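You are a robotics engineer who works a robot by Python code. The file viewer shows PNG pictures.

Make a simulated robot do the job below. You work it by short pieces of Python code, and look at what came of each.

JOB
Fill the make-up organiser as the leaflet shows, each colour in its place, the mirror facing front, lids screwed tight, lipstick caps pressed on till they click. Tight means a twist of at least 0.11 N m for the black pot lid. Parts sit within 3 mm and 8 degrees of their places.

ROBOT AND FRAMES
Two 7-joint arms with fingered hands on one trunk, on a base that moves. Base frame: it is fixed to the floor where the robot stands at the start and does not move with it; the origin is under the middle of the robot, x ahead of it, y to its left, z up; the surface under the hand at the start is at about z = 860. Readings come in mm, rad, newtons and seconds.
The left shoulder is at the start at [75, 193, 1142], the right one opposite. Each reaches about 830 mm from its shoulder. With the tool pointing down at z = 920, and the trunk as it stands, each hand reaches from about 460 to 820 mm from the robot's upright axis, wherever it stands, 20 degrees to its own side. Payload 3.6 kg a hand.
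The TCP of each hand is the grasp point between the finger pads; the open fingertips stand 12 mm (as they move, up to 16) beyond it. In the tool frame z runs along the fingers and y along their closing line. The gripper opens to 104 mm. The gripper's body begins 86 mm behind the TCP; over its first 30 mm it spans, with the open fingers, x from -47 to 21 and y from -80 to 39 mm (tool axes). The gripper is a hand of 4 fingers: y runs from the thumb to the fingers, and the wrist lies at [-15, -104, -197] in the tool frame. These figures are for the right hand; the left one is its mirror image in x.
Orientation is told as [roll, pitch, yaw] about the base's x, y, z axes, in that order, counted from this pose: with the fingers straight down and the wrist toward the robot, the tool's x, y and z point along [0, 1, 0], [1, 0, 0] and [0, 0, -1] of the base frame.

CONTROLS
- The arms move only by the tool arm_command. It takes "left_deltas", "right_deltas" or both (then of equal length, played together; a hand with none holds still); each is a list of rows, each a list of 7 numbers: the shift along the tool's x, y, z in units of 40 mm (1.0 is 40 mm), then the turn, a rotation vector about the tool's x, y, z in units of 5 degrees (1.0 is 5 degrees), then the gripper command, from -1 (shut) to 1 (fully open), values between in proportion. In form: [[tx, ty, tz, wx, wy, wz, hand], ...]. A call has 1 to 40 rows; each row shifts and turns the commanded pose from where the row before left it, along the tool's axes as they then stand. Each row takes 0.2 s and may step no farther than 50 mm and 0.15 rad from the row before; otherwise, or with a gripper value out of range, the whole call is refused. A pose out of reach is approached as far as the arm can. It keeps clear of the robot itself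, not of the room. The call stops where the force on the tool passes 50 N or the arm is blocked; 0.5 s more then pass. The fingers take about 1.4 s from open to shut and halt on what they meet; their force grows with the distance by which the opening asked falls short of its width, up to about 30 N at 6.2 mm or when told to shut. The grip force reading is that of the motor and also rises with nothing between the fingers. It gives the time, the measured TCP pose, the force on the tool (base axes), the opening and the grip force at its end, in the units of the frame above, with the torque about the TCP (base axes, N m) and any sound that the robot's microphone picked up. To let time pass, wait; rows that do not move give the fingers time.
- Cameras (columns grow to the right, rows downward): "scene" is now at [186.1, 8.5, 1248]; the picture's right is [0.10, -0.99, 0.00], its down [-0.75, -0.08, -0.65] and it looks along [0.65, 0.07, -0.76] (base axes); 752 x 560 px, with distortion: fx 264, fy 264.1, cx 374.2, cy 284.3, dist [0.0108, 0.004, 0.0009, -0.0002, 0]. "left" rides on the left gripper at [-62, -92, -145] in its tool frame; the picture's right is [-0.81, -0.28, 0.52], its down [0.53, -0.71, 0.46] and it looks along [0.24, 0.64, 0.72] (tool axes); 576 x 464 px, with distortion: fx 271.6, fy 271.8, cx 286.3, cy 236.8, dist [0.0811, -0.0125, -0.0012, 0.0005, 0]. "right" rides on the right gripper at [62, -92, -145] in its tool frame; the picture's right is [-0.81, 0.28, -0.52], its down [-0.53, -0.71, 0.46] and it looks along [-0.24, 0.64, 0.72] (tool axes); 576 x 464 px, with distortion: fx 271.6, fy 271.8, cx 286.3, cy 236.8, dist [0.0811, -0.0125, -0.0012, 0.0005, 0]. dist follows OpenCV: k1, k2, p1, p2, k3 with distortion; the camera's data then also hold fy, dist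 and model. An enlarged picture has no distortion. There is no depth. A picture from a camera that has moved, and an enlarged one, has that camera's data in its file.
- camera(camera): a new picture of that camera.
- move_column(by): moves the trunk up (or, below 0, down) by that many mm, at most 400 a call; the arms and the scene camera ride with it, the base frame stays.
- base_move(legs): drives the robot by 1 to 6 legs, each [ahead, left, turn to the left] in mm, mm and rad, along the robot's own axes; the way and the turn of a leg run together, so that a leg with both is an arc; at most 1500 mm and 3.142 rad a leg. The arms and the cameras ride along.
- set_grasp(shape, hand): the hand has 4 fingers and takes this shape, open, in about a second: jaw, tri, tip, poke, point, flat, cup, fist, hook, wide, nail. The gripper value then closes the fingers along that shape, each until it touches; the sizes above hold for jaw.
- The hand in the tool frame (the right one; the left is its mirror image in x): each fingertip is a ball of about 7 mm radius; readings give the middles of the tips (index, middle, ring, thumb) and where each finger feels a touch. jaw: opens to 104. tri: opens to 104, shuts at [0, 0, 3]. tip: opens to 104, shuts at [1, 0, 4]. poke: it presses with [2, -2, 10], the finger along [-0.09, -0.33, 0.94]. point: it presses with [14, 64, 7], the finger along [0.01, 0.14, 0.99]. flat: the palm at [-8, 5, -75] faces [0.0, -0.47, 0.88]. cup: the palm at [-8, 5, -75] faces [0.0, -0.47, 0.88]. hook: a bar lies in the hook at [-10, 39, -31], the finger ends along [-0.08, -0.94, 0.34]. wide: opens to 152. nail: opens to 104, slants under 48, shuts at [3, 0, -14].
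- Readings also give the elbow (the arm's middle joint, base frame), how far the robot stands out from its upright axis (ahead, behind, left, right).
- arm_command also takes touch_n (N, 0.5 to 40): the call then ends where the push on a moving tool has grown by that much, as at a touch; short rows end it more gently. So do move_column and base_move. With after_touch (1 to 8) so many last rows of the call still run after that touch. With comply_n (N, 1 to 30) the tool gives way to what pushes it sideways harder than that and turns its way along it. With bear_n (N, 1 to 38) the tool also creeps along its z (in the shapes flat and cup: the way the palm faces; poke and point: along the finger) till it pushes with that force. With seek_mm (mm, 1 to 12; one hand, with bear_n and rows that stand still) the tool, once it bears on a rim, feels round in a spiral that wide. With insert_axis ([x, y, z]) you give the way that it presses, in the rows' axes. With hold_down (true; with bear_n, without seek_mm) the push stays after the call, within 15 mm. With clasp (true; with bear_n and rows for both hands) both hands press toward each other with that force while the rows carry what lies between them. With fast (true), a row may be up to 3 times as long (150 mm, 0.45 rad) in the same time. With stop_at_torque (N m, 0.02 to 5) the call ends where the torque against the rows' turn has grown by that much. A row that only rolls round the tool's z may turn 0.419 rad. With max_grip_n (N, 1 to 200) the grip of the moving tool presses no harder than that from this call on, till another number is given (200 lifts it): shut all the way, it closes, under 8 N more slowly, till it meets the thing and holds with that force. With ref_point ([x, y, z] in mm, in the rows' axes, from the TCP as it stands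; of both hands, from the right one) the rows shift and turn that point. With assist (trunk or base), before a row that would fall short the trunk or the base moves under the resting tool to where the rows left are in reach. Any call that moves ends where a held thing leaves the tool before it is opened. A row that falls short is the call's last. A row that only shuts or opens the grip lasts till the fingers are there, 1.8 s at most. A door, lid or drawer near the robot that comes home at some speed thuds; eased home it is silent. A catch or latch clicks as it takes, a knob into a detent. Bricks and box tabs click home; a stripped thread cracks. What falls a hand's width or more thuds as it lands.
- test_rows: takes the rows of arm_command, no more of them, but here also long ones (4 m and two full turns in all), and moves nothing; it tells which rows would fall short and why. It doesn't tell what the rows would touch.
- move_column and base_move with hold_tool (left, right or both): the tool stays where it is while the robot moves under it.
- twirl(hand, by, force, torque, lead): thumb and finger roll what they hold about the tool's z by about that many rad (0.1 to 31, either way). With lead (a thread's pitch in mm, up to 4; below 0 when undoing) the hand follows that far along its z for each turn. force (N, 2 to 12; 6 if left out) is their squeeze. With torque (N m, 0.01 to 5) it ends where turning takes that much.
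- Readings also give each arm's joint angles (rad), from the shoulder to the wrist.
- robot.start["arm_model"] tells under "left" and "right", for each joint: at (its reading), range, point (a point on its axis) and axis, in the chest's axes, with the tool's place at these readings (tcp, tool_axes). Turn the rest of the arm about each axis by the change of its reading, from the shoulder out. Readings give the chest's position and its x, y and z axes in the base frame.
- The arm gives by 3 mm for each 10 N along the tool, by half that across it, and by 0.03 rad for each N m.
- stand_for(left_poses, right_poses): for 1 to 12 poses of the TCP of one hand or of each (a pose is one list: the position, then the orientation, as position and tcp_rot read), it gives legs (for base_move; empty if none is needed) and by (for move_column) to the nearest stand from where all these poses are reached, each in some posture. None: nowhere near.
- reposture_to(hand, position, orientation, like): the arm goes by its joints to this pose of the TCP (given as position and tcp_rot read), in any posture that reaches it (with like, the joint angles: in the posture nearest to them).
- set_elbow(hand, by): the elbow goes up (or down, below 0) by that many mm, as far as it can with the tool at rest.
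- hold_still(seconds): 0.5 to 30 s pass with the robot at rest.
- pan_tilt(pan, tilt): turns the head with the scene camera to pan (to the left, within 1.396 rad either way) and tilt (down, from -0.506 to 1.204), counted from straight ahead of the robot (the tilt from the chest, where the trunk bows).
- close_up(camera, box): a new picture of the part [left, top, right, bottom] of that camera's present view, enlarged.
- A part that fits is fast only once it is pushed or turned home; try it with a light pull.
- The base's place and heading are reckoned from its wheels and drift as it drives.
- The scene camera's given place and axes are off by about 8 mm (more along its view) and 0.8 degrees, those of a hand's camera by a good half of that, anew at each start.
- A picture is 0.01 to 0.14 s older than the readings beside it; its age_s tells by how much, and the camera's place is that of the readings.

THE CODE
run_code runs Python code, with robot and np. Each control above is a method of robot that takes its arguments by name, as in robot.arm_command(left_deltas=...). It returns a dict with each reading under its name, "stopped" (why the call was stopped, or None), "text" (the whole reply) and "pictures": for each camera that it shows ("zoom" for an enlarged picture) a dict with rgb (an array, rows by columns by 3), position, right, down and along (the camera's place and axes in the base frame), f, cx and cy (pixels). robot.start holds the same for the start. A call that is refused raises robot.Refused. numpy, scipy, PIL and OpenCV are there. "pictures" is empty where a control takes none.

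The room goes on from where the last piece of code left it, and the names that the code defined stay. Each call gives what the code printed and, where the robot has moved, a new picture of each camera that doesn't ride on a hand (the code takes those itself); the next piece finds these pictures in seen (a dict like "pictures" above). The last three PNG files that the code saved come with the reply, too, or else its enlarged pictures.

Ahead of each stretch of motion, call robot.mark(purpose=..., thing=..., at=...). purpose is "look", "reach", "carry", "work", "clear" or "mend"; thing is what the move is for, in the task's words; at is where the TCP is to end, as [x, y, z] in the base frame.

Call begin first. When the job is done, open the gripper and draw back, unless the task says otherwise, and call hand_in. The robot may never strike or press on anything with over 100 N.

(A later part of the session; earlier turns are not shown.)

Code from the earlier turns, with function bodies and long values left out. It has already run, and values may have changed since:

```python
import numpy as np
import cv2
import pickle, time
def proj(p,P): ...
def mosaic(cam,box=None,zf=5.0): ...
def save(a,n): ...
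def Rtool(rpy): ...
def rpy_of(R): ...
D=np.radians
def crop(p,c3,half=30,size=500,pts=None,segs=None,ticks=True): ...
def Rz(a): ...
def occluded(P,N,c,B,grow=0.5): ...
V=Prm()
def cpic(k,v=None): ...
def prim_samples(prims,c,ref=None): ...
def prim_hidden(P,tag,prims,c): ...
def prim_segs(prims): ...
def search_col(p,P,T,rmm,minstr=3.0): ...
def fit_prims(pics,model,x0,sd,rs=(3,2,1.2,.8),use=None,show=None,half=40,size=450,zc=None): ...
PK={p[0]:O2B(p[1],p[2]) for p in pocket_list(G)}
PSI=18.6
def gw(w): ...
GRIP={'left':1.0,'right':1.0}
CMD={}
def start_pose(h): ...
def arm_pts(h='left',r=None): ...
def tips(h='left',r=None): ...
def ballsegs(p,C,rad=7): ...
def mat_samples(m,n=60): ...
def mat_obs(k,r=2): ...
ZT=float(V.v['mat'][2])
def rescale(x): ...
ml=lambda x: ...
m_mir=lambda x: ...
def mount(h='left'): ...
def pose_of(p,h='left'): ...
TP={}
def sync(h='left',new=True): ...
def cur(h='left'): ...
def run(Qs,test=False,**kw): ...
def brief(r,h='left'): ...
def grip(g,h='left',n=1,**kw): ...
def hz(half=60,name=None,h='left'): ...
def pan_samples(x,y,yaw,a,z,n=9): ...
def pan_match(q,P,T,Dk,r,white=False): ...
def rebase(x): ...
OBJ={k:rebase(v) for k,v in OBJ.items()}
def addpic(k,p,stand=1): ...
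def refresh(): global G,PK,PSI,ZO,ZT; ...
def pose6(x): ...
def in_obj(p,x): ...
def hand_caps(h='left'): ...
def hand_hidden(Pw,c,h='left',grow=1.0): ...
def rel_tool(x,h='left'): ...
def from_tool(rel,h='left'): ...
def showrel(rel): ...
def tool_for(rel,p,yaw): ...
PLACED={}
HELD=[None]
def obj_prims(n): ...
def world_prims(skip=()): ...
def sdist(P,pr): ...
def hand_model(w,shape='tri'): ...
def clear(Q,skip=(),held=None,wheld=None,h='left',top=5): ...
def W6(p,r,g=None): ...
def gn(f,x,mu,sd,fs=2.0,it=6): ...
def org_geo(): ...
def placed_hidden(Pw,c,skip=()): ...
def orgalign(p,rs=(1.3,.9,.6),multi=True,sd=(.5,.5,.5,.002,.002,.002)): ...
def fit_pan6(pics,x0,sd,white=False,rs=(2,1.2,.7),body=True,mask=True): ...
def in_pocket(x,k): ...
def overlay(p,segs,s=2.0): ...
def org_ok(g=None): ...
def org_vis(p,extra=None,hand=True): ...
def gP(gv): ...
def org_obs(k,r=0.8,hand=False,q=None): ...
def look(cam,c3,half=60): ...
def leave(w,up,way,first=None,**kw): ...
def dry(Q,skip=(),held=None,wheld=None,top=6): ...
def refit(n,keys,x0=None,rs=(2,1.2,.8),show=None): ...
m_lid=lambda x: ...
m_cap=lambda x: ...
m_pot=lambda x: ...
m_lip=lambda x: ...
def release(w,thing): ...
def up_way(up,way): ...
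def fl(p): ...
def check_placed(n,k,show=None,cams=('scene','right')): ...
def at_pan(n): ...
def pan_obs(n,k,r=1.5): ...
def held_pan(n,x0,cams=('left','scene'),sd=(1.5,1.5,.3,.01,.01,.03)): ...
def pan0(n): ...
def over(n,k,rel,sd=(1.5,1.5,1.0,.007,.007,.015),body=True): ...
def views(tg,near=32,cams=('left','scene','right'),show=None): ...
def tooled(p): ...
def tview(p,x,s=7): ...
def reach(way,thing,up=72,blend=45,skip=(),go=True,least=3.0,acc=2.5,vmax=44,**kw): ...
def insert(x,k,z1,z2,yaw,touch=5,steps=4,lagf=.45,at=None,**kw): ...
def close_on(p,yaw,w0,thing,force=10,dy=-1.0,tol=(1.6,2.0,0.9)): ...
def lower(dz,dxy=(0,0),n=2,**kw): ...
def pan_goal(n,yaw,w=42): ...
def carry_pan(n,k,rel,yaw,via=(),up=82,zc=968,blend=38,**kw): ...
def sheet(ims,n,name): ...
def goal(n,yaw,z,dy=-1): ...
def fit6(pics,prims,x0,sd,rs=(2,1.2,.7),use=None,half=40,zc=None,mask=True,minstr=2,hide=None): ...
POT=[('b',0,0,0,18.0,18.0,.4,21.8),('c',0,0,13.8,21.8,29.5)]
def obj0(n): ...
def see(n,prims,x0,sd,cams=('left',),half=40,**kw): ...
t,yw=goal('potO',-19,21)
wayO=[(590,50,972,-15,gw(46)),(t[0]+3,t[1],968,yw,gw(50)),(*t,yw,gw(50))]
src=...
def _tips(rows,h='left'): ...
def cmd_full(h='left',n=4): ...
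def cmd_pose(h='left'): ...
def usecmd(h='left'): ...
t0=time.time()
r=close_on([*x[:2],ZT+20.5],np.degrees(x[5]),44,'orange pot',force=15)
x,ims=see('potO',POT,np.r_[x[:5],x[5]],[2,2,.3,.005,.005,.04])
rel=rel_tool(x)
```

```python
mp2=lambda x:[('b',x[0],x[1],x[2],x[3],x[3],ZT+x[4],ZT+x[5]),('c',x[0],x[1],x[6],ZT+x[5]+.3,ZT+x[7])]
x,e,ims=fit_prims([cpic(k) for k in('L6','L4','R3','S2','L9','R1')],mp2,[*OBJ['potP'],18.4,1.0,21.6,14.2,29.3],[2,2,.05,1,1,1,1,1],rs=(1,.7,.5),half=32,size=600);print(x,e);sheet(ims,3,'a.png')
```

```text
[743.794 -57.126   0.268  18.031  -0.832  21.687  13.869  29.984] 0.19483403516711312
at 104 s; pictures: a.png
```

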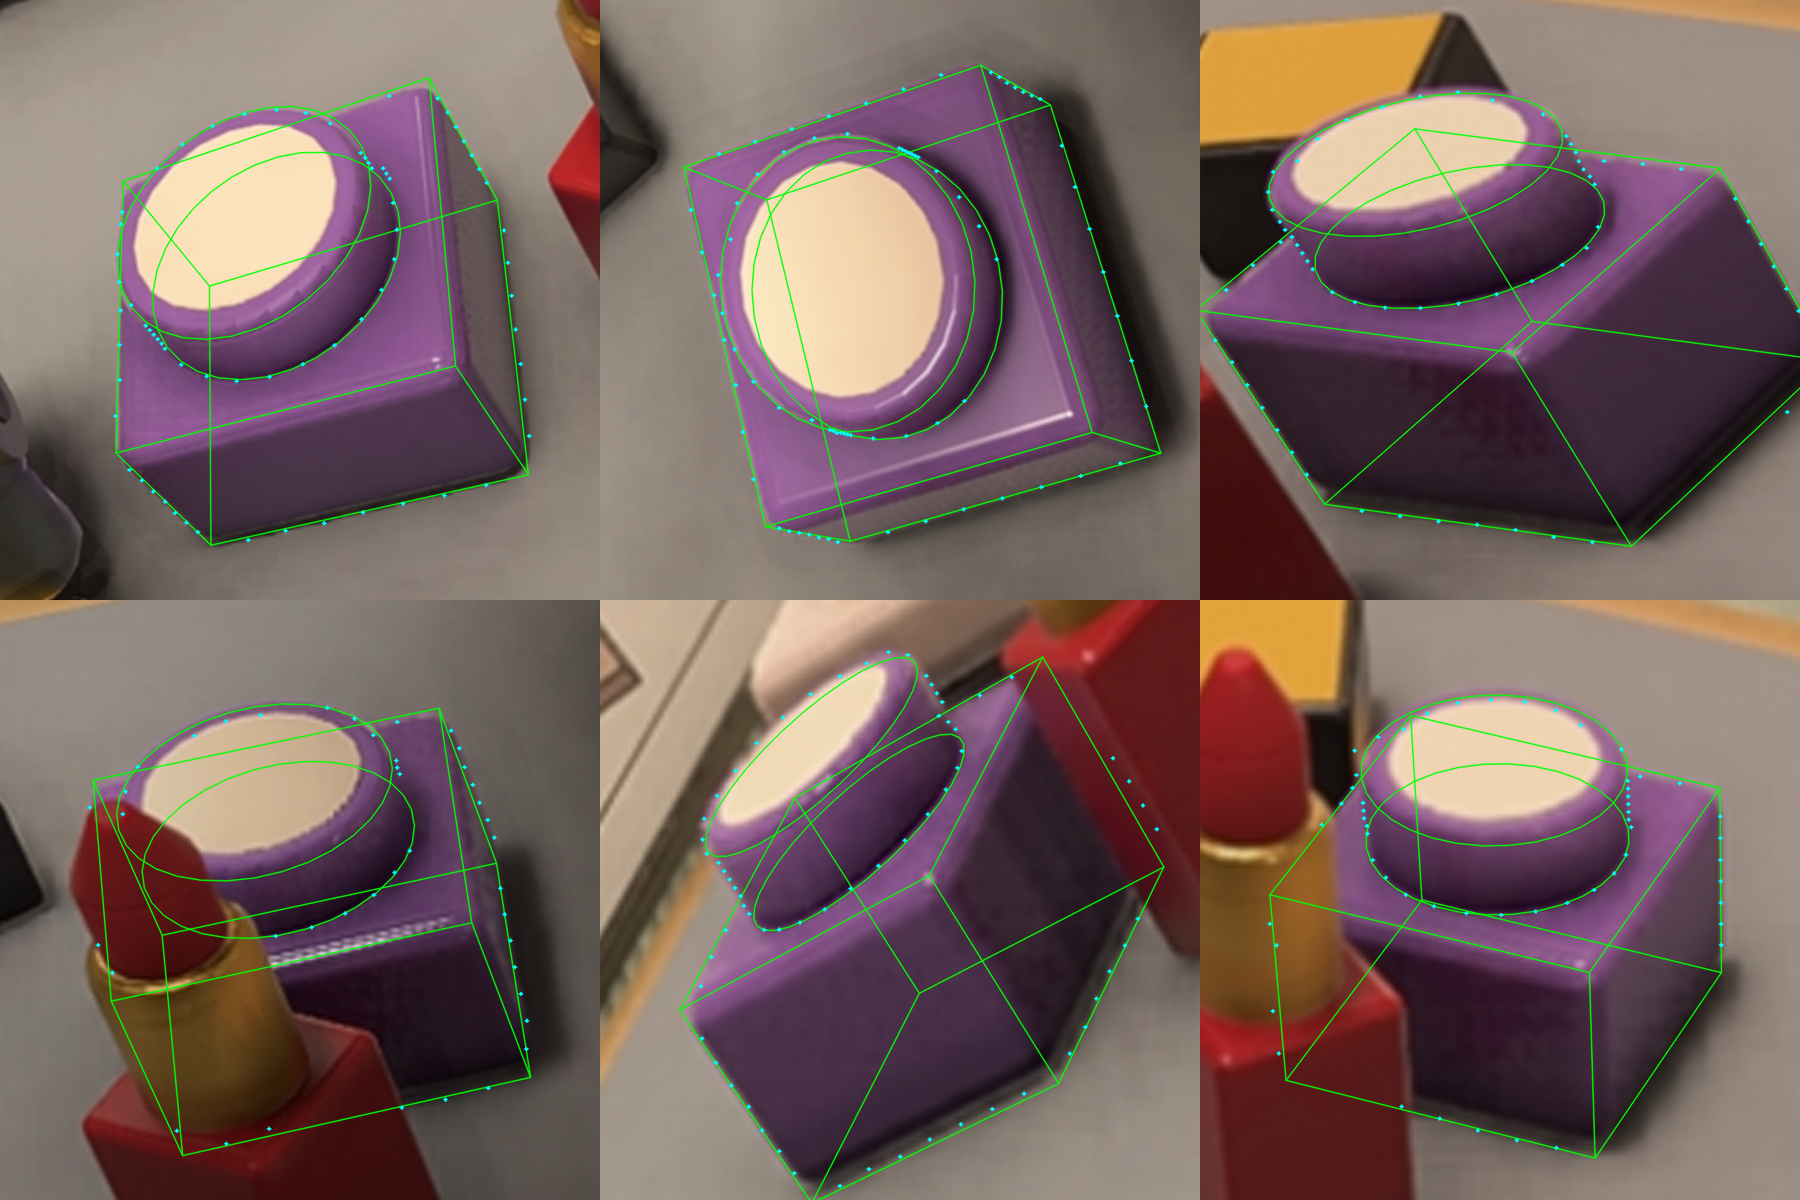

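```python
src='''
def sil(prims,c):
    """prims: (kind,ax,ay or r,z0,z1,rho,which edges); outline samples of rounded upright solids about the origin"""
    P=[];T=[];tag=[]
    def add(p,t,out,rho,tg):
        v=c-p;n=np.cross(t,v);n/=np.linalg.norm(n)+1e-9;n*=np.sign(n@out);P.append(p+rho*n);T.append(t);tag.append(tg)
    ez=np.array([0,0,1.])
    for pi,(kind,ax,ay,z0,z1,rho,ed) in enumerate(prims):
        if kind=='b':
            fs=[(1,0),(0,1),(-1,0),(0,-1)];vis=[(c[0]*a+c[1]*b)>(ax if a else ay) for a,b in fs]
            for i,(a,b) in enumerate(fs):
                t=np.array([-b,a,0.]);nn=np.array([a,b,0.]);m=nn*[ax-rho,ay-rho,0];ln=(ay if a else ax)-rho
                for s in np.linspace(-.85,.85,int(np.clip(ln*.6,3,15))):
                    if not vis[i] and 't' in ed: add(m+t*ln*s+ez*(z1-rho),t,nn+ez,rho,(pi,'top'))
                    if vis[i] and 'b' in ed: add(m+t*ln*s+ez*(z0+rho),t,nn-ez,rho,(pi,'bot'))
                if vis[i]!=vis[(i+1)%4] and 's' in ed:
                    for s in np.linspace(.1,.9,int(np.clip((z1-z0)*.35,4,15))): add(m+t*ln+ez*(z0+rho+(z1-z0-2*rho)*s),ez,nn+t,rho,(pi,'side'))
        else:
            r=ax;a0=np.arctan2(c[1],c[0]);da=np.arccos(min(.99,r/np.hypot(c[0],c[1])))
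            for a in np.arange(0,360,12):
                nn=np.array([np.cos(a0+D(a)),np.sin(a0+D(a)),0]);t=np.array([-nn[1],nn[0],0]);near=nn@c>r
                if 'd' in ed: P.append(nn*r+ez*z1);T.append(t);tag.append((pi,'disc'))
                if not near and 't' in ed: add(nn*(r-rho)+ez*(z1-rho),t,nn+ez,rho,(pi,'top'))
                if near and 'b' in ed: add(nn*(r-rho)+ez*(z0+rho),t,nn-ez,rho,(pi,'bot'))
                if near and 'j' in ed: P.append(nn*r+ez*z0);T.append(t);tag.append((pi,'joint'))
            if 's' in ed:
                for sg in(1,-1):
                    nn=np.array([np.cos(a0+sg*da),np.sin(a0+sg*da),0])
                    for s in np.linspace(.1,.9,int(np.clip((z1-z0)*.35,3,15))): P.append(nn*r+ez*(z0+rho+(z1-z0-2*rho)*s));T.append(ez);tag.append((pi,'side'))
    return np.array(P),np.array(T),tag
def old(prims): return [('b',0,0,0,p[1],p[2],p[3],p[4]) if p[0]=='b' else ('c',0,0,p[1],p[3],p[4]) for p in prims]
def sil_hidden(P,tag,prims,c):
    d=c-P;d/=np.linalg.norm(d,axis=1,keepdims=True);own=np.array([t[0] for t in tag]);hid=np.zeros(len(P),bool)
    Q=(P[:,None]+d[:,None]*np.arange(2,130,1.5)[None,:,None]).reshape(-1,3)
    for pi,pr in enumerate(old(prims)):
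        if pr[-1]-pr[-2]>.5: hid|=(sdist(Q,pr)<.4).reshape(len(P),-1).any(1)&(own!=pi)&~np.array([t[1]=='disc' and pr[-1]<prims[t[0]][4] for t in tag])
    return hid
def fit6(pics,prims,x0,sd,rs=(2,1.2,.7),half=40,zc=None,mask=True,minstr=2,hide=None,dims=None,size=500):
    """six-way pose (and, with dims, sizes) of a part by its outline"""
    x=np.array(x0,float);mod=(lambda x:prims(x[6:])) if dims else (lambda x:prims)
    for r in rs:
        ms=[];R,t=pose6(x);pr=mod(x)
        for p in pics:
            po=in_obj(p,x);P,T,tag=sil(pr,po['position']);k=~sil_hidden(P,tag,pr,po['position'])
            if mask: k&=~hand_hidden(P@R.T+t,p['position'],grow=.5)
            if hide is not None: k&=~hide(P@R.T+t,p['position'])
            tg,n,ok,sc=search_col(po,P[k],T[k],r,minstr=minstr);ms.append((P[k][ok],tg[ok],n[ok],sc[ok],np.where(k)[0][ok],po['position'],len(P)))
        def pts(x,m):
            if not dims: return m[0]
            P=sil(mod(x),m[5])[0];return P[m[4]] if len(P)==m[6] else m[0]
        f=lambda x:np.concatenate([((proj(in_obj(p,x),pts(x,m))-m[1])*m[2]).sum(1)/m[3]/0.3 for p,m in zip(pics,ms) if len(m[0])]+[np.zeros(0)])
        x,e=gn(f,x,np.array(x0),sd,fs=max(.8,2*r),it=4)
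    pr=mod(x);zc=zc if zc is not None else (pr[0][3]+max(p[4] for p in pr))/2;ims=[]
    for p,m in zip(pics,ms):
        po=in_obj(p,x);P,T,tag=sil(pr,po['position']);k=~sil_hidden(P,tag,pr,po['position']);q=dict(po);q['rgb']=GAM[po['rgb']]
        ims.append(crop(q,[0,0,zc],half,size,pts=m[1],segs=[np.array([a-b*.8,a+b*.8]) for a,b in zip(P[k],T[k])],ticks=False))
    return x,[len(m[0]) for m in ms],round(float(np.median(abs(e))*.3),3),ims
GAM=(255*(np.arange(256)/255.)**.7).astype(np.uint8)
def see(n,prims,x0,sd,cams=('left',),half=40,**kw):
    zc=(prims[0][3]+max(p[4] for p in prims))/2
    pics=[z for z in (look(c,x0[:3]+[0,0,zc],half) for c in cams) if z is not None]
    x,nn,e,ims=fit6(pics,prims,x0,sd,half=half,**kw);print(n,'at',x[:3].round(1),np.degrees(x[3:]).round(1),nn,e,end=' ');showrel(rel_tool(x));return x,ims
'''
exec(src);open('lib18.py','w').write(src)
FL=[2,2,.01,1e-4,1e-4,.05];ims=[]
fp=lambda d:[('b',d[0],d[0],0,d[1],d[2],'ts'),('c',d[3],0,d[1],d[4],1.2,'tsj'),('c',d[5],0,d[6],d[6],0,'d')]
x,n,e,im=fit6([cpic(k) for k in('L6','L4','R3','S2','R1','S1')],fp,[*OBJ['potP'][:2],ZT,0,0,OBJ['potP'][2],18.9,22,1.8,14.1,30,11,30.3],FL+[1,1,1,1,1,1,1],rs=(1,.7,.5),half=32,mask=False,dims=1);print('pot',x,n,e);POT=fp(x[6:]);OBJ['potP']=[x[0],x[1],x[5]];ims+=im[:3]
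fl_=lambda d:[('b',d[0],d[0],0,d[1],d[2],'tbs'),('c',d[3],0,d[1],d[4],.8,'sj'),('c',d[5],0,d[4],d[6],0,'s')]
x,n,e,im=fit6([cpic(k) for k in('L9','L10','S0','L0')],fl_,[*OBJ['lipP'][:2],ZT,0,0,OBJ['lipP'][2],10.5,32,1,8,50,6.2,58],FL+[1,1,.5,1,1,1,.01],rs=(1.5,1,.7,.5),half=45,mask=False,dims=1);print('lip',x,n,e);LIP=fl_(x[6:]);OBJ['lipP']=[x[0],x[1],x[5]];ims+=im[:3]
fd=lambda d:[('c',d[0],0,0,d[1],d[2],'tbs')]
x,n,e,im=fit6([cpic(k) for k in('L6','L4','R3','S2','R1','S1')],fd,[*OBJ['lidA'],ZT,0,0,0,18,14,1],FL[:5]+[1e-4,1,1,.5],rs=(1.5,1,.7,.5),half=30,mask=False,dims=1);print('lid',x,n,e);LID=fd(x[6:]);OBJ['lidA']=[x[0],x[1]];ims+=im[:2]
x,n,e,im=fit6([cpic(k) for k in('L0','L10','S2','R1','S1')],fd,[*OBJ['capB'],ZT,0,0,0,11,41,.8],FL[:5]+[1e-4,1,1,.5],rs=(1.5,1,.7,.5),half=35,mask=False,dims=1);print('cap',x,n,e);CAP=fd(x[6:]);OBJ['capB']=[x[0],x[1]];ims+=im[:1]
sheet(ims,3,'a.png')
```

```text
pot [744.05  -56.923 869.423   0.      0.      0.256  18.9    22.      1.8    14.1    30.     11.     30.3  ] [79, 82, 84, 66, 84, 64] 0.358
lip [382.857 207.335 869.415  -0.      0.      0.103  10.413  32.006   1.572   7.913  50.      6.167  58.   ] [62, 19, 65, 70] 0.077
lid [706.684  36.067 869.415   0.     -0.      0.     17.797  13.646   0.306] [38, 38, 38, 38, 38, 38] 0.006
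cap [608.81  211.329 869.415  -0.      0.     -0.     11.057  40.604   0.227] [58, 35, 57, 58, 58] 0.101
at 104 s; pictures: a.png
```

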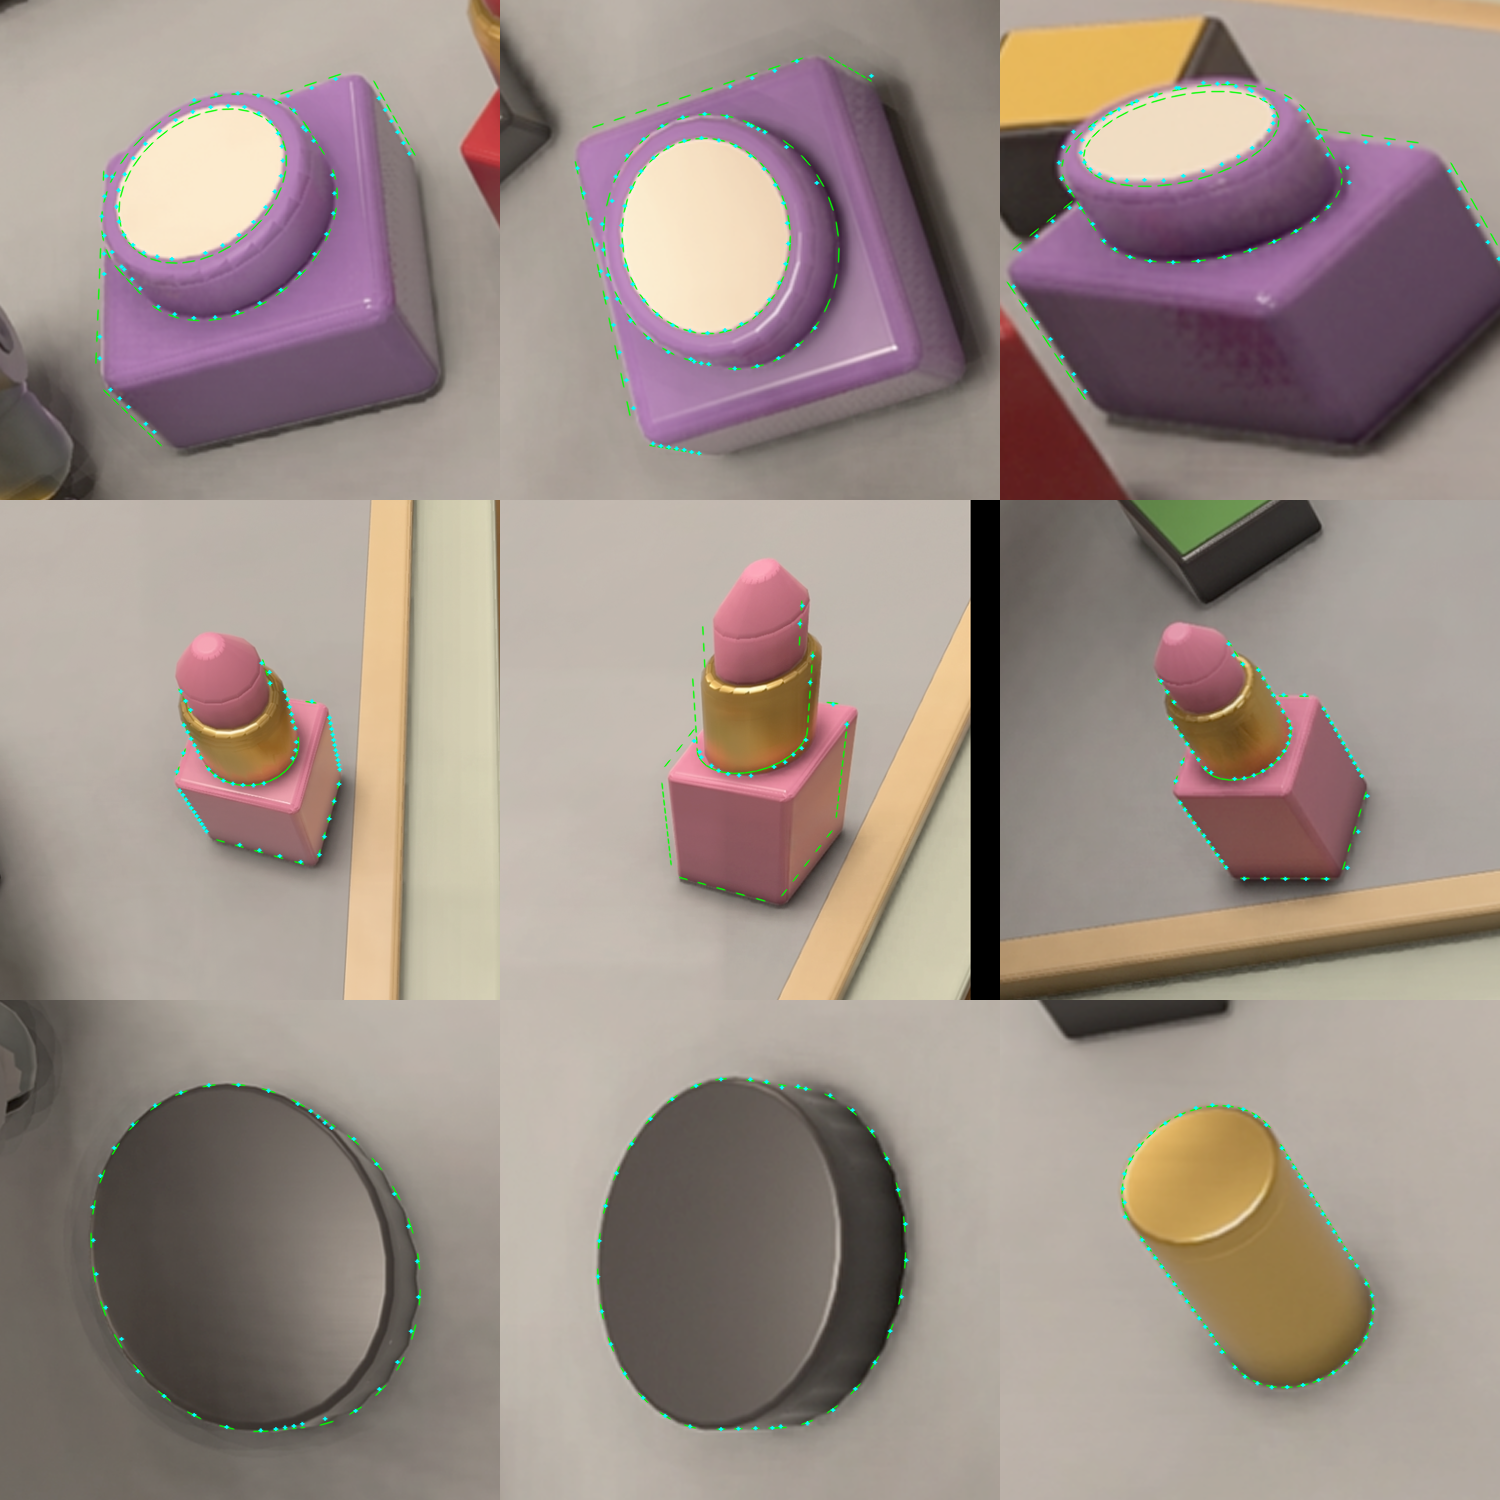

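```python
ims=[]
d0=[18.5,22.1,1.9,14.05,30.2,11.05,30.8]
for it in range(2):
    x,n,e,im=fit6([cpic(k) for k in('L6','L4','R3','R2','R1','S1')],fp,[*OBJ['potP'][:2],ZT,0,0,OBJ['potP'][2]]+list(d0),FL+[1,1,.5,1,1,1,1],rs=(1,.7,.5),half=32,mask=False,dims=1);print('pot',x,n,e);d0=x[6:]
POT=fp(x[6:]);OBJ['potP']=[x[0],x[1],x[5]];ims+=im[:3]
POT[0]=POT[0][:6]+('tsb',)
x,im=see('potO',POT,from_tool(rel),[2,2,.5,.005,.005,.04]);rel=rel_tool(x);sheet(ims+im,2,'a.png')
```

```text
pot [743.884 -56.971 869.415   0.      0.      0.272  18.668  21.894   2.37   13.855  30.047  10.972  31.12 ] [80, 95, 85, 84, 82, 65] 0.07
pot [743.886 -56.969 869.415   0.      0.      0.271  18.749  21.921   2.648  13.858  30.034  10.972  31.122] [80, 95, 85, 84, 83, 65] 0.068
potO at [421.1 341.5 870. ] [  0.1   0.4 -21.6] [76] 0.129 in hand: at [ 0.2  -0.11 21.44] turned [-0.05  0.53 -1.48]
at 104 s; pictures: a.png
```

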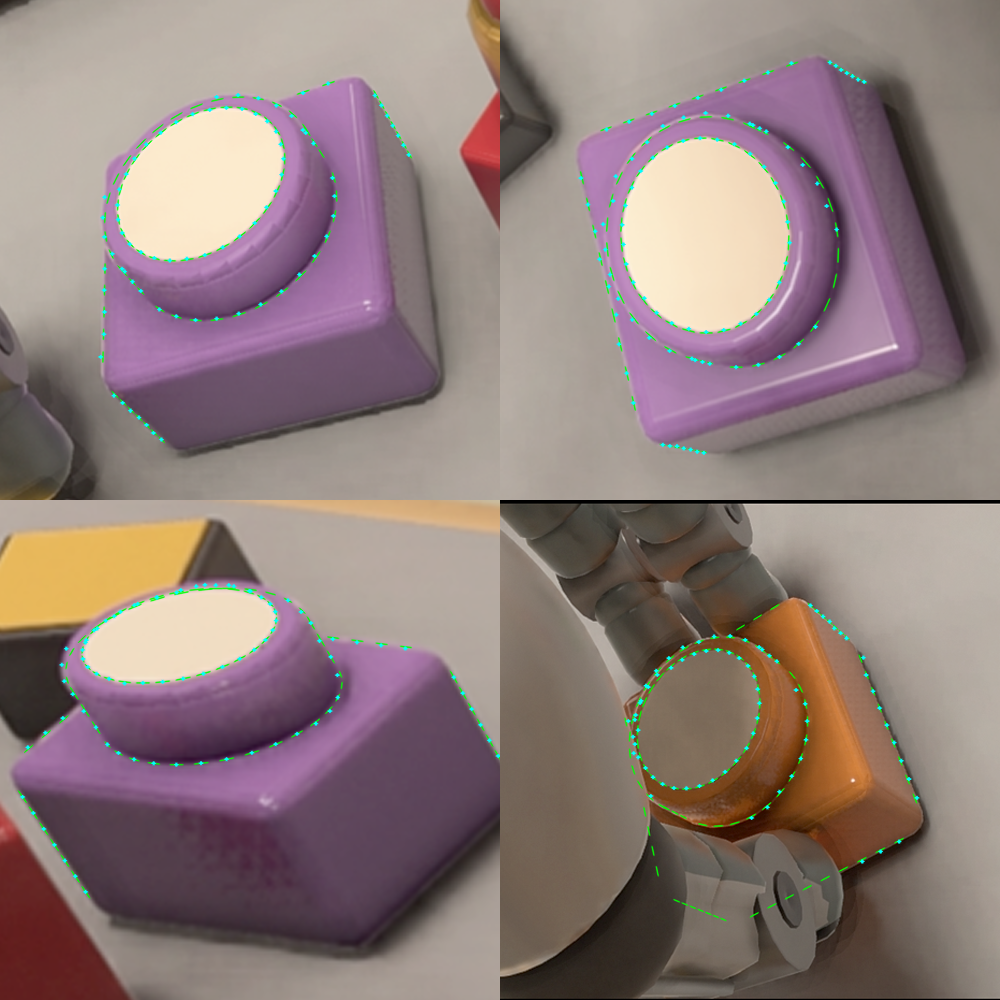

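```python
src='''
def smooth(way,blend=35,vmax=44,wmax=0.125,acc=2.0,n=None,dec=4.5):
    W=np.array(way,float)
    met=lambda d:np.maximum(np.linalg.norm(d[...,:3],axis=-1)/vmax,np.linalg.norm(d[...,3:6],axis=-1)/wmax)
    pts=[W[0]];bl=np.ones(len(W))*blend if np.isscalar(blend) else np.r_[0,blend,0]
    for i in range(1,len(W)-1):
        a,b=W[i-1]-W[i],W[i+1]-W[i];la,lb=np.linalg.norm(a[:3])+1e-6,np.linalg.norm(b[:3])+1e-6
        fa=min(bl[i]/la,0.5 if i>1 else 0.9);fb=min(bl[i]/lb,0.5 if i<len(W)-2 else 0.9)
        for t in np.linspace(0,1,16): pts.append(W[i]+a*fa*(1-t)**2+b*fb*t**2)
    pts.append(W[-1]);pts=np.array(pts)
    s=np.r_[0,np.cumsum(met(np.diff(pts,axis=0))+1e-9)];L=s[-1]
    def prof(n):
        t=np.arange(n)+0.5;return np.minimum(1,np.minimum(t/acc,((n-t)/dec)**1.5))
    if n is None:
        n=2
        while prof(n).sum()<L: n+=1
    v=prof(n);sv=np.cumsum(v)/v.sum()*L
    return np.array([np.interp(sv,s,pts[:,k]) for k in range(W.shape[1])]).T
def over6(prims,k,rel,sd=(1.5,1.5,1.0,.007,.007,.02),half=38,cams=('left','scene','right'),rim=None,**kw):
    x0=from_tool(rel);zc=(prims[0][3]+max(p[4] for p in prims))/2
    pics=views(x0[:3]+[0,0,zc],near=half,cams=cams);B=org_geo()[1]
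    def hide(Pw,c):
        R=Rz(V.v['org'][3]);o=V.v['org'][:3];P=(Pw-o)@R;cc=(c-o)@R
        return occluded(P,np.zeros_like(P),cc,B)|placed_hidden(Pw,c,skip=HELD)
    x,nn,e,ims=fit6(pics,prims,x0,sd,half=half,hide=hide,**kw);print(nn,e,end=' ');showrel(rel_tool(x));in_pocket(x,k);return x,ims
'''
exec(src);open('lib19.py','w').write(src)
p,r6=tool_for(rel,PK['pot0']+[0,0,15],PSI-90)
r=reach([(580,40,966,-50),W6([p[0],p[1],968],r6),W6(p,r6)],'orange pot',up=76,blend=[38,90,35],skip=['potO','pot0'],held=(26,22),wheld=38,acc=2)
if r:
    x,im2=over6(POT,'pot0',rel);sheet(im2,3,'a.png')
```

```text
20 rows ok [('mat', (3.5, 1, 'hand')), ('plate', (14.2, 20, 'hand')), ('pot1', (17.4, 20, 'hand')), ('lipB', (19.6, 1, 'hand')), ('pan13', (20.8, 20, 'hand')), ('pan03', (21.6, 20, 'hand')), ('green', (23.7, 20, 'hand')), ('brown', (24.9, 20, 'hand'))]
t 108.6 stop: None | left F [-1.1, -0.1, -1.0] T [0.0, 0.02, 0.02] w 34.0 gf 14.5 tips [[-7.9, 22.8, 3.7], [9.2, 23.5, 3.3], [24.5, -4.2, -66.1], [0.1, -23.7, 2.3]]
    {'left_touch': [[-8.0, 19.3, 4.3], [9.3, 18.9, 2.3], None, [0.3, -19.1, 2.8]]}
    true [ 611.2 -239.3  921.6] [ -0.16  -0.66 -69.52] off the aim by [-0.1  0.4 -0.2] [-0.2  -0.13  0.11] rows 20 elbow [505.0, 139.0, 1127.5] q [2.044, 0.904, -1.588, 2.119, 1.377, -0.892, 0.225]
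   left [ 0.7 -0.3  0.4 -0.5  0.7 -0.3] (120, 116) 0.016
   scene [ 0.1  0.   0.1 -0.   0.1 -0. ] 284 0.018
   right [ 0.2  0.1  0.   0.1 -0.2  0.1] 385 0.046
[76, 85, 69] 0.165 in hand: at [ 0.34 -0.59 21.74] turned [ 0.19  0.85 -0.69]
against pot0 : X,Y,Z [-0.11 -0.8  14.52] tilt [0.04 0.18] yaw 0.9
at 109 s; pictures: scene, a.png
```

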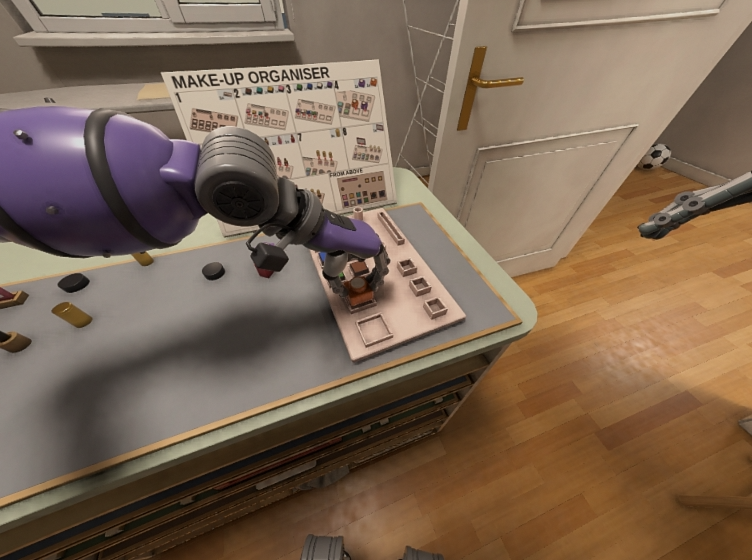

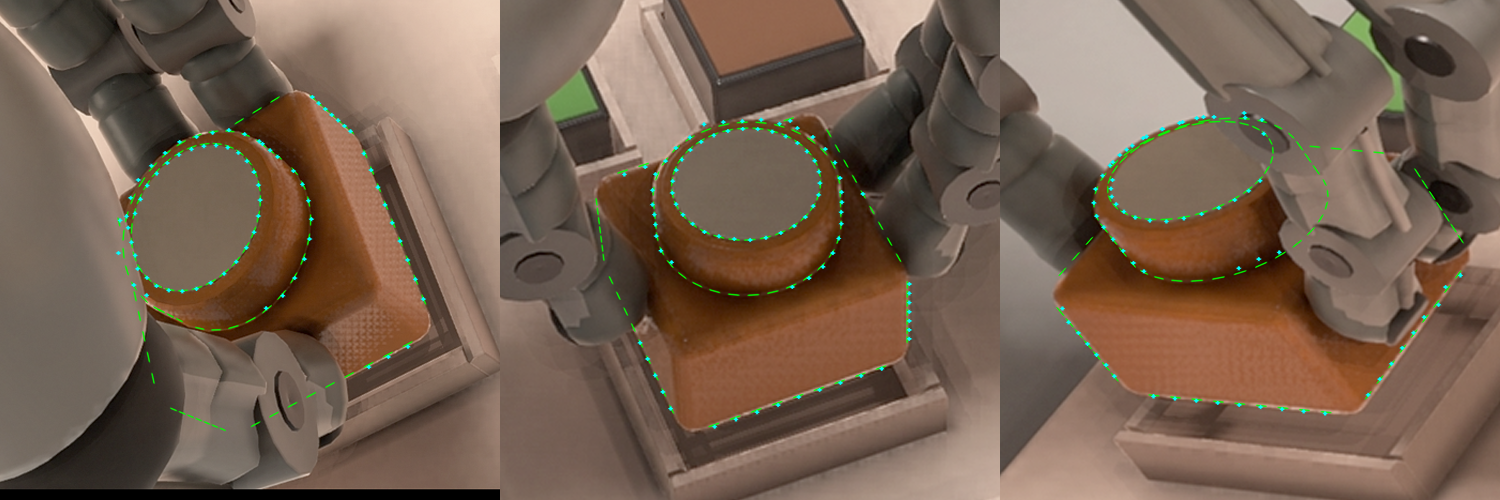

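```python
robot.mark(purpose='carry',thing='orange pot',at=fl(PK['pot0']+[0,0,22]))
r,x=insert(x,'pot0',11.5,0.0,PSI-90,comply_n=2,lagf=.4,steps=5)
x,ims=over6(POT,'pot0',rel_tool(x));sheet(ims,3,'a.png')
GRIP0=GRIP['left'];GRIP['left']=gw(46);PLACED['potO']=[*PK['pot0'][:2],D(PSI),ZO]
t,yw=goal('potP',-74,21.3,dy=0)
wayP=[(t[0]+6,t[1]+2,975,yw,gw(52)),(*t,yw,gw(52))]
reach(wayP,'',skip=['potO','potP','pot0'],go=False,up=62)
GRIP['left']=GRIP0
```

```text
t 109.9 stop: None | left F [-0.2, 0.6, 1.2] T [-0.03, 0.01, -0.01] w 34.0 gf 15.2 tips [[-7.9, 22.8, 3.7], [9.2, 23.5, 3.3], [24.5, -4.2, -66.1], [0.5, -24.9, 2.3]]
    {'left_touch': [[-8.3, 17.7, 3.5], [9.5, 18.6, 1.9], None, [0.1, -18.6, 3.6]]}
    true [ 609.7 -240.9  908. ] [ -0.21  -0.67 -70.56] off the aim by [-1.5 -1.1  0.9] [-0.01  0.17 -0.14] rows 5 elbow [507.4, 143.2, 1117.5] q [2.011, 0.901, -1.599, 2.107, 1.36, -0.867, 0.197]
against pot0 : X,Y,Z [1.85 0.22 0.86] tilt [-0.01  0.17] yaw -0.14
lag [-0.1  0.2 -0.1] -> [-1.9 -0.8  1.2]
   left [-0.3  1.1  0.7 -2.3 -0.7  1.2] (84, 84) 0.023
   scene [ 0.1  0.   0.1 -0.1  0.  -0. ] 294 0.019
   right [ 0.1  0.1  0.  -0.  -0.2  0.1] 381 0.047
[60, 71, 51] 0.195 in hand: at [ 2.32 -1.22 22.13] turned [0.3  0.75 0.44]
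against pot0 : X,Y,Z [-0.13 -0.42  0.45] tilt [0.09 0.08] yaw 0.99
12 rows ok [('mat', (10.8, 12, 'hand')), ('plate', (12.7, 1, 'hand')), ('lipR', (25.3, 7, 'hand')), ('brown', (25.9, 1, 'hand')), ('pot1', (29.8, 1, 'hand')), ('pan03', (30.9, 1, 'hand')), ('lidA', (37.0, 12, 'hand')), ('green', (38.4, 1, 'hand'))]
NOT MOVED
at 110 s; pictures: scene, a.png
```

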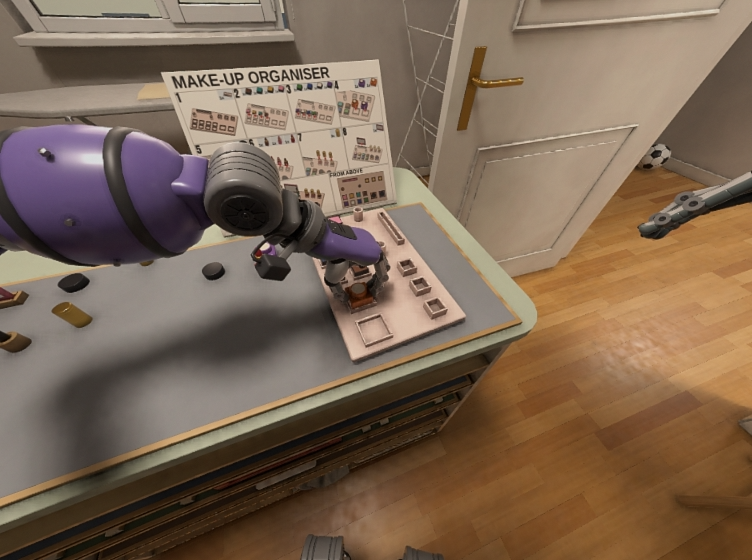

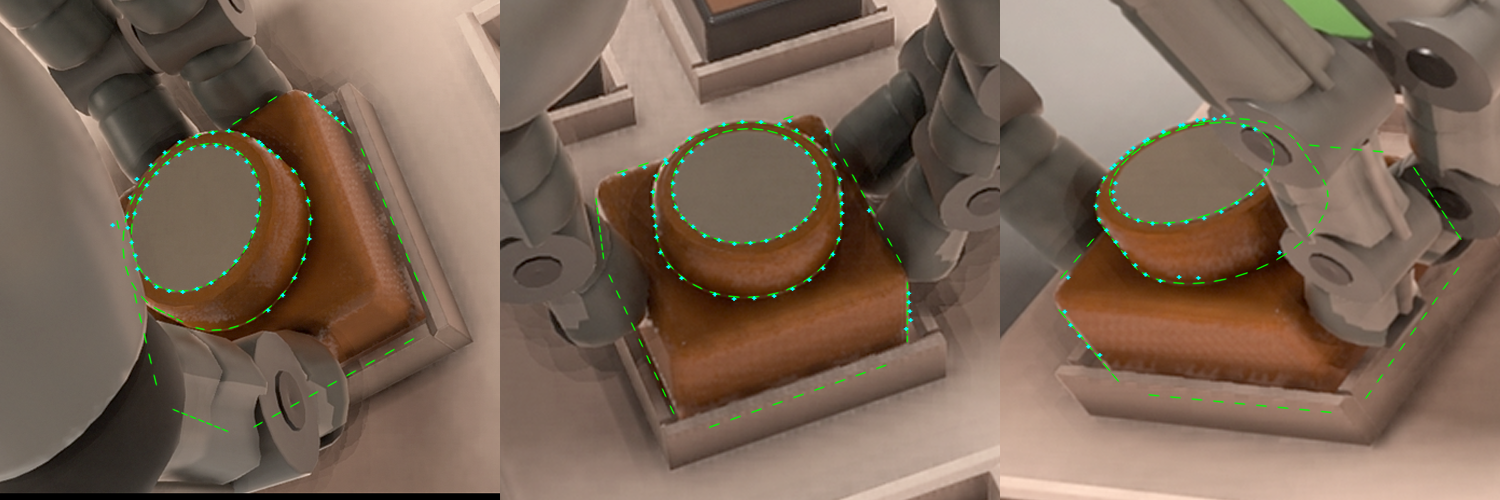

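```python
release(46,'orange pot')
r=reach(wayP,'purple pot',skip=['potO','potP','pot0'],up=62,acc=2)
def placed6(n,prims,k,z0=0,cams=('scene','right'),half=38,sd=(1.5,1.5,1.5,.03,.03,.03),**kw):
    HELD[:]=[n];x,ims=over6(prims,k,rel_tool(np.r_[PK[k]+[0,0,z0],0,0,D(PSI)]),sd=sd,cams=cams,half=half,**kw);HELD[:]=[None];return x,ims
if r:
    _,ims=placed6('potO',POT,'pot0');x,im2=see('potP',POT,obj0('potP'),[3,3,.3,.001,.001,.04],rs=(3,2,1.2,.7));sheet(ims+im2,3,'a.png')
```

```text
t 111.3 stop: None | left F [-0.3, -0.1, -0.5] T [0.02, 0.02, 0.03] w 45.6 gf 0.1 tips [[-8.6, 29.7, 3.1], [9.2, 29.9, 3.4], [25.0, -7.2, -56.5], [0.6, -31.3, 3.3]]
    {'left_mean force': [0.01, -0.08, 0.14], 'right_mean force': [0.12, 0.1, -0.07]}
    true [ 609.6 -240.7  907.7] [ -0.22  -0.62 -70.55] off the aim by [-0.   0.2 -0.2] [-0.01  0.05  0.02] rows 1 elbow [507.4, 143.2, 1117.5] q [2.011, 0.901, -1.599, 2.107, 1.358, -0.867, 0.197]
12 rows ok [('mat', (10.8, 12, 'hand')), ('plate', (13.2, 1, 'hand')), ('lipR', (25.3, 7, 'hand')), ('brown', (26.4, 1, 'hand')), ('pot1', (29.9, 1, 'hand')), ('pan03', (31.2, 1, 'hand')), ('lidA', (37.0, 12, 'hand')), ('green', (38.8, 1, 'hand'))]
t 114.0 stop: None | left F [-0.3, -0.2, 0.6] T [-0.01, -0.03, -0.02] w 51.3 gf 0.0 tips [[-8.7, 32.5, 3.6], [8.9, 33.3, 3.9], [25.0, -7.2, -56.5], [-0.2, -34.1, 3.4]]
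    true [745.7 -58.4 890.2] [  0.04  -0.14 -74.49] off the aim by [ 1.9 -1.5 -0.5] [ 0.04 -0.14 -0.01] rows 12 elbow [475.0, 181.2, 1110.8] q [1.911, 1.052, -1.48, 1.454, 1.974, -1.033, -0.881]
   scene [ 0.1 -0.   0.1 -0.  -0.1  0.1] 413 0.019
   right [ 0.1  0.1  0.1 -0.  -0.2  0.1] 422 0.046
[79, 76] 0.064 in hand: at [-177.76  138.38    5.13] turned [ 0.05  0.25 93.52]
against pot0 : X,Y,Z [-0.12 -0.32 -0.05] tilt [-0.09  0.23] yaw 0.15
potP at [744.8 -58.8 869.7] [ -0.    0.  -73.9] [91] 0.084 in hand: at [-1.05  0.02 20.52] turned [-0.06  0.15  0.62]
at 114 s; pictures: scene, a.png
```

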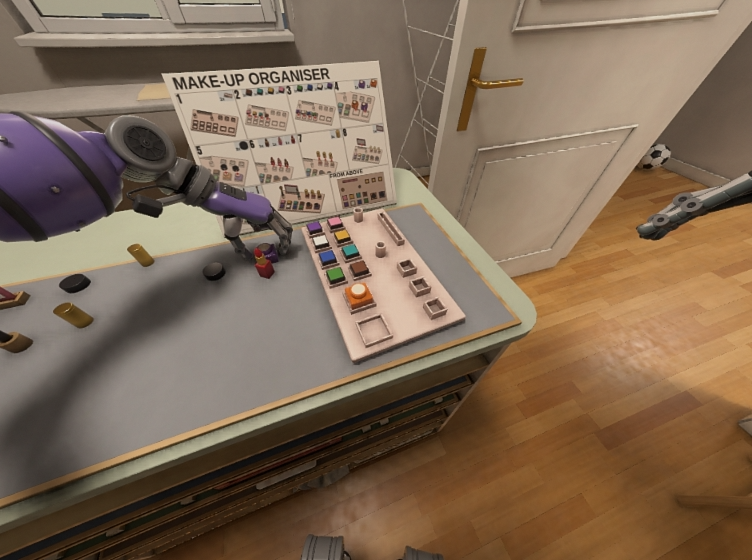

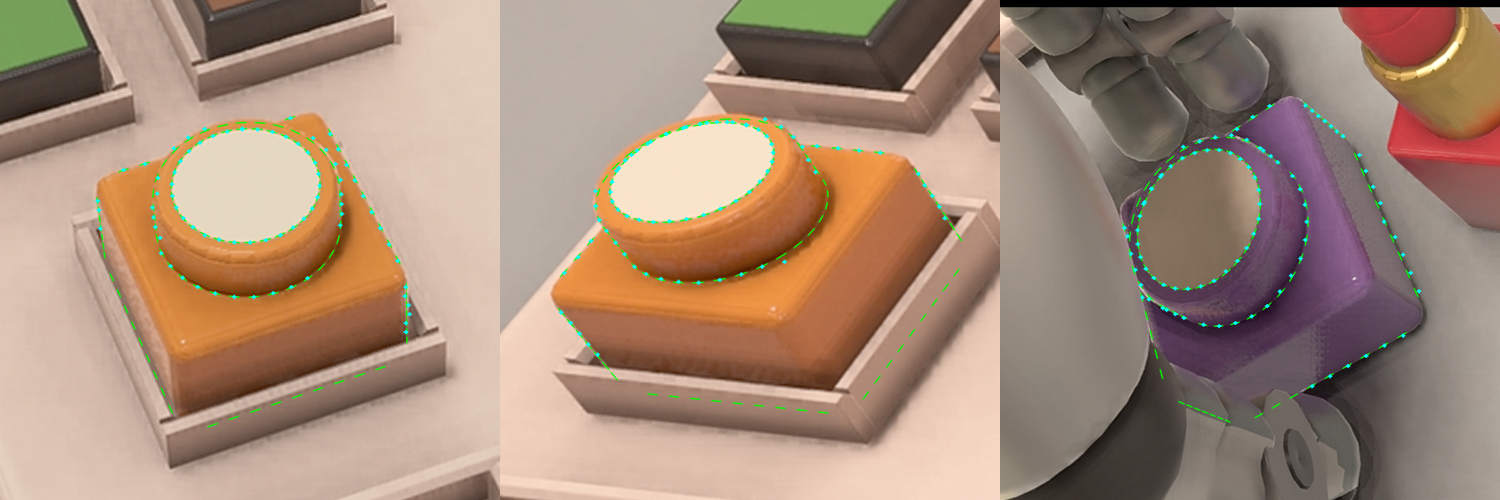

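```python
r=close_on([*x[:2],ZT+21],np.degrees(x[5]),44,'purple pot',force=15,dy=0)
x,ims=see('potP',POT,x,[2,2,.4,.005,.005,.04]);rel=rel_tool(x)
p,r6=tool_for(rel,PK['pot1']+[0,0,15],PSI-90)
r=reach([W6([p[0],p[1],972],r6),W6(p,r6)],'purple pot',up=92,blend=[28,35],skip=['potP','pot1'],held=(26,22),wheld=38,acc=2)
if r:
    x,im2=over6(POT,'pot1',rel);sheet(im2,3,'a.png')
```

```text
t 115.3 stop: None | left F [-0.4, 0.9, 0.1] T [0.01, -0.03, 0.01] w 33.4 gf 15.3 tips [[-9.0, 21.7, 4.4], [9.3, 23.1, 3.8], [25.2, -7.7, -56.7], [0.2, -25.9, 3.0]]
    {'left_mean force': [0.16, -0.06, 0.15], 'left_touch': [[-9.2, 17.1, 3.8], [9.2, 18.0, 4.5], None, [-0.1, -21.0, 3.1]], 'right_mean force': [0.04, -0.11, -0.3]}
    true [745.7 -58.1 890.2] [  0.03  -0.12 -74.45] off the aim by [-0.1  0.3 -0. ] [-0.    0.02  0.04] rows 1 elbow [475.0, 181.2, 1110.8] q [1.911, 1.052, -1.48, 1.454, 1.972, -1.035, -0.88]
potP at [744.1 -56.4 869.9] [ -0.5   0.3 -74.8] [76] 0.108 in hand: at [-1.09 -2.1  20.3 ] turned [-0.54  0.4  -0.34]
13 rows ok [('mat', (2.0, 1, 'hand')), ('lipR', (7.9, 1, 'hand')), ('plate', (13.0, 13, 'hand')), ('pot0', (16.2, 13, 'hand')), ('potO', (19.6, 12, 'hand')), ('lidA', (44.3, 1, 'hand')), ('pan10', (47.0, 1, 'hand')), ('purple', (47.9, 1, 'hand'))]
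t 118.3 stop: None | left F [-0.6, 0.9, -0.8] T [0.0, -0.02, 0.0] w 30.6 gf 14.9 tips [[-7.8, 22.1, 4.2], [9.3, 23.1, 3.8], [25.3, -4.7, -65.3], [-0.3, -25.0, 2.5]]
    {'left_touch': [[-7.9, 18.1, 3.7], [9.1, 18.2, 3.7], None, [0.1, -19.9, 3.2]]}
    true [ 551.2 -262.   921.8] [  0.7   -0.29 -70.67] off the aim by [-0.3  0.2  1.1] [0.17 0.11 0.11] rows 13 elbow [514.5, 131.1, 1126.5] q [2.04, 0.857, -1.597, 2.309, 1.199, -0.955, 0.489]
   left [-0.3  0.7  1.1 -2.4  0.1  0.9] (40, 27) 0.048
   scene [ 0.   0.   0.1 -0.   0.1  0.1] 208 0.018
   right [ 0.2  0.1 -0.1  0.1 -0.1  0.1] 374 0.052
[72, 90, 65] 0.283 in hand: at [-0.62 -2.03 21.44] turned [0.13 1.09 0.99]
against pot1 : X,Y,Z [-0.38 -0.27 14.96] tilt [0.83 0.78] yaw 1.45
at 118 s; pictures: scene, a.png
```

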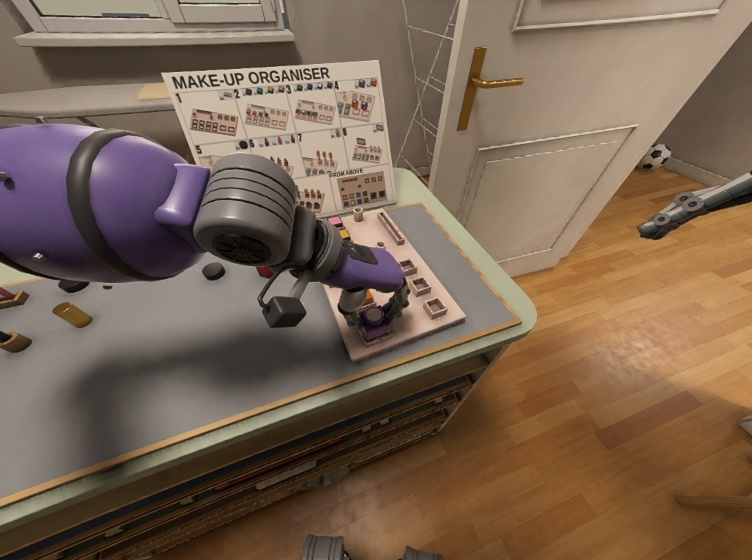

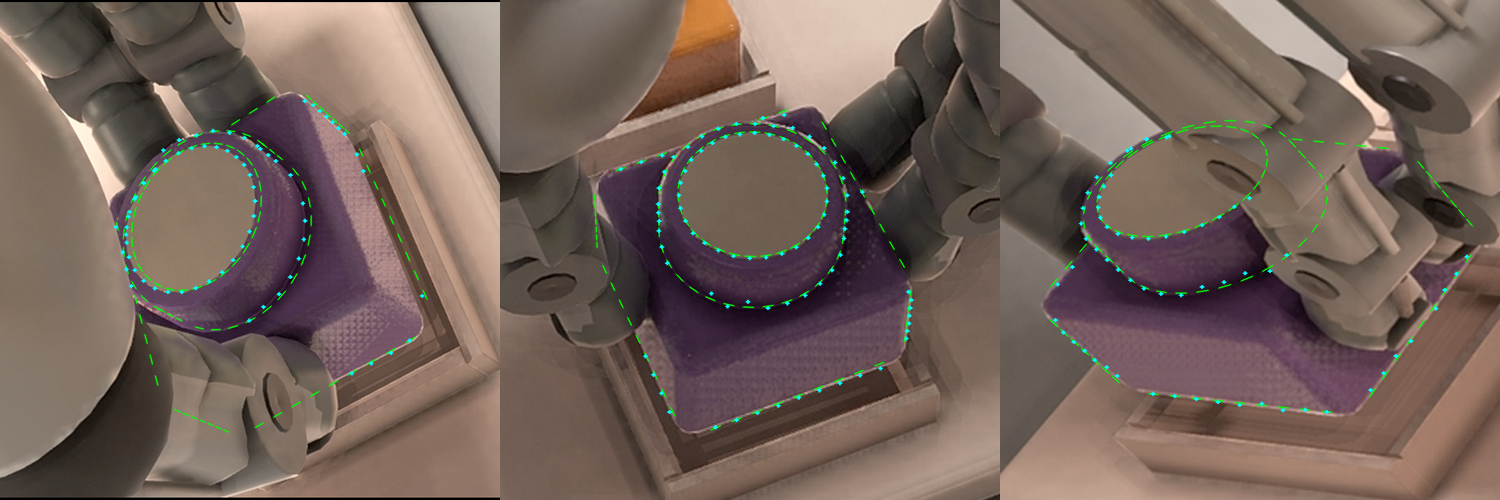

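```python
x,im2=over6(POT,'pot1',rel,cams=('scene','right'))
robot.mark(purpose='carry',thing='purple pot',at=fl(PK['pot1']+[0,0,21]))
r,x=insert(x,'pot1',11.5,0.0,PSI-90,comply_n=2,lagf=.4,steps=5)
x,ims=over6(POT,'pot1',rel_tool(x),cams=('scene','right'));sheet(ims,3,'a.png')
```

```text
scene [ 0.   0.   0.1 -0.   0.1  0. ] 208 0.016
   right [ 0.2  0.1 -0.1  0.  -0.1  0.1] 374 0.053
[90, 64] 0.126 in hand: at [-1.01 -1.84 21.31] turned [-0.06  0.68 -0.87]
against pot1 : X,Y,Z [ 0.01 -0.08 15.09] tilt [0.65 0.4 ] yaw -0.42
t 119.8 stop: None | left F [-0.1, 0.8, 1.4] T [0.04, 0.04, -0.01] w 30.6 gf 14.8 tips [[-7.8, 22.1, 4.2], [7.5, 23.0, 4.5], [25.3, -4.7, -65.3], [-0.3, -25.0, 2.5]]
    {'left_touch': [[-8.1, 17.8, 4.2], [8.8, 18.3, 4.0], None, [0.3, -19.5, 3.2]]}
    true [ 552.2 -261.1  906.1] [ -0.22  -0.78 -70.2 ] off the aim by [ 1.   0.5 -0.6] [-0.27 -0.1   0.04] rows 5 elbow [512.6, 133.9, 1116.1] q [1.997, 0.866, -1.611, 2.304, 1.152, -0.925, 0.494]
against pot1 : X,Y,Z [-0.92 -0.4  -0.64] tilt [-0.26 -0.1 ] yaw 0.04
lag [-0.2  0.1  1.2] -> [0.5 0.4 0.1]
   scene [ 0.1 -0.  -0.   0.  -0.   0.1] 245 0.018
   right [ 0.2  0.2 -0.1 -0.  -0.1  0.1] 370 0.054
[77, 46] 0.141 in hand: at [-1.79 -1.75 20.33] turned [ 0.26  0.59 -0.09]
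against pot1 : X,Y,Z [-0.14 -0.31  0.35] tilt [ 0.04 -0.19] yaw 0.83
at 120 s; pictures: scene, a.png
```

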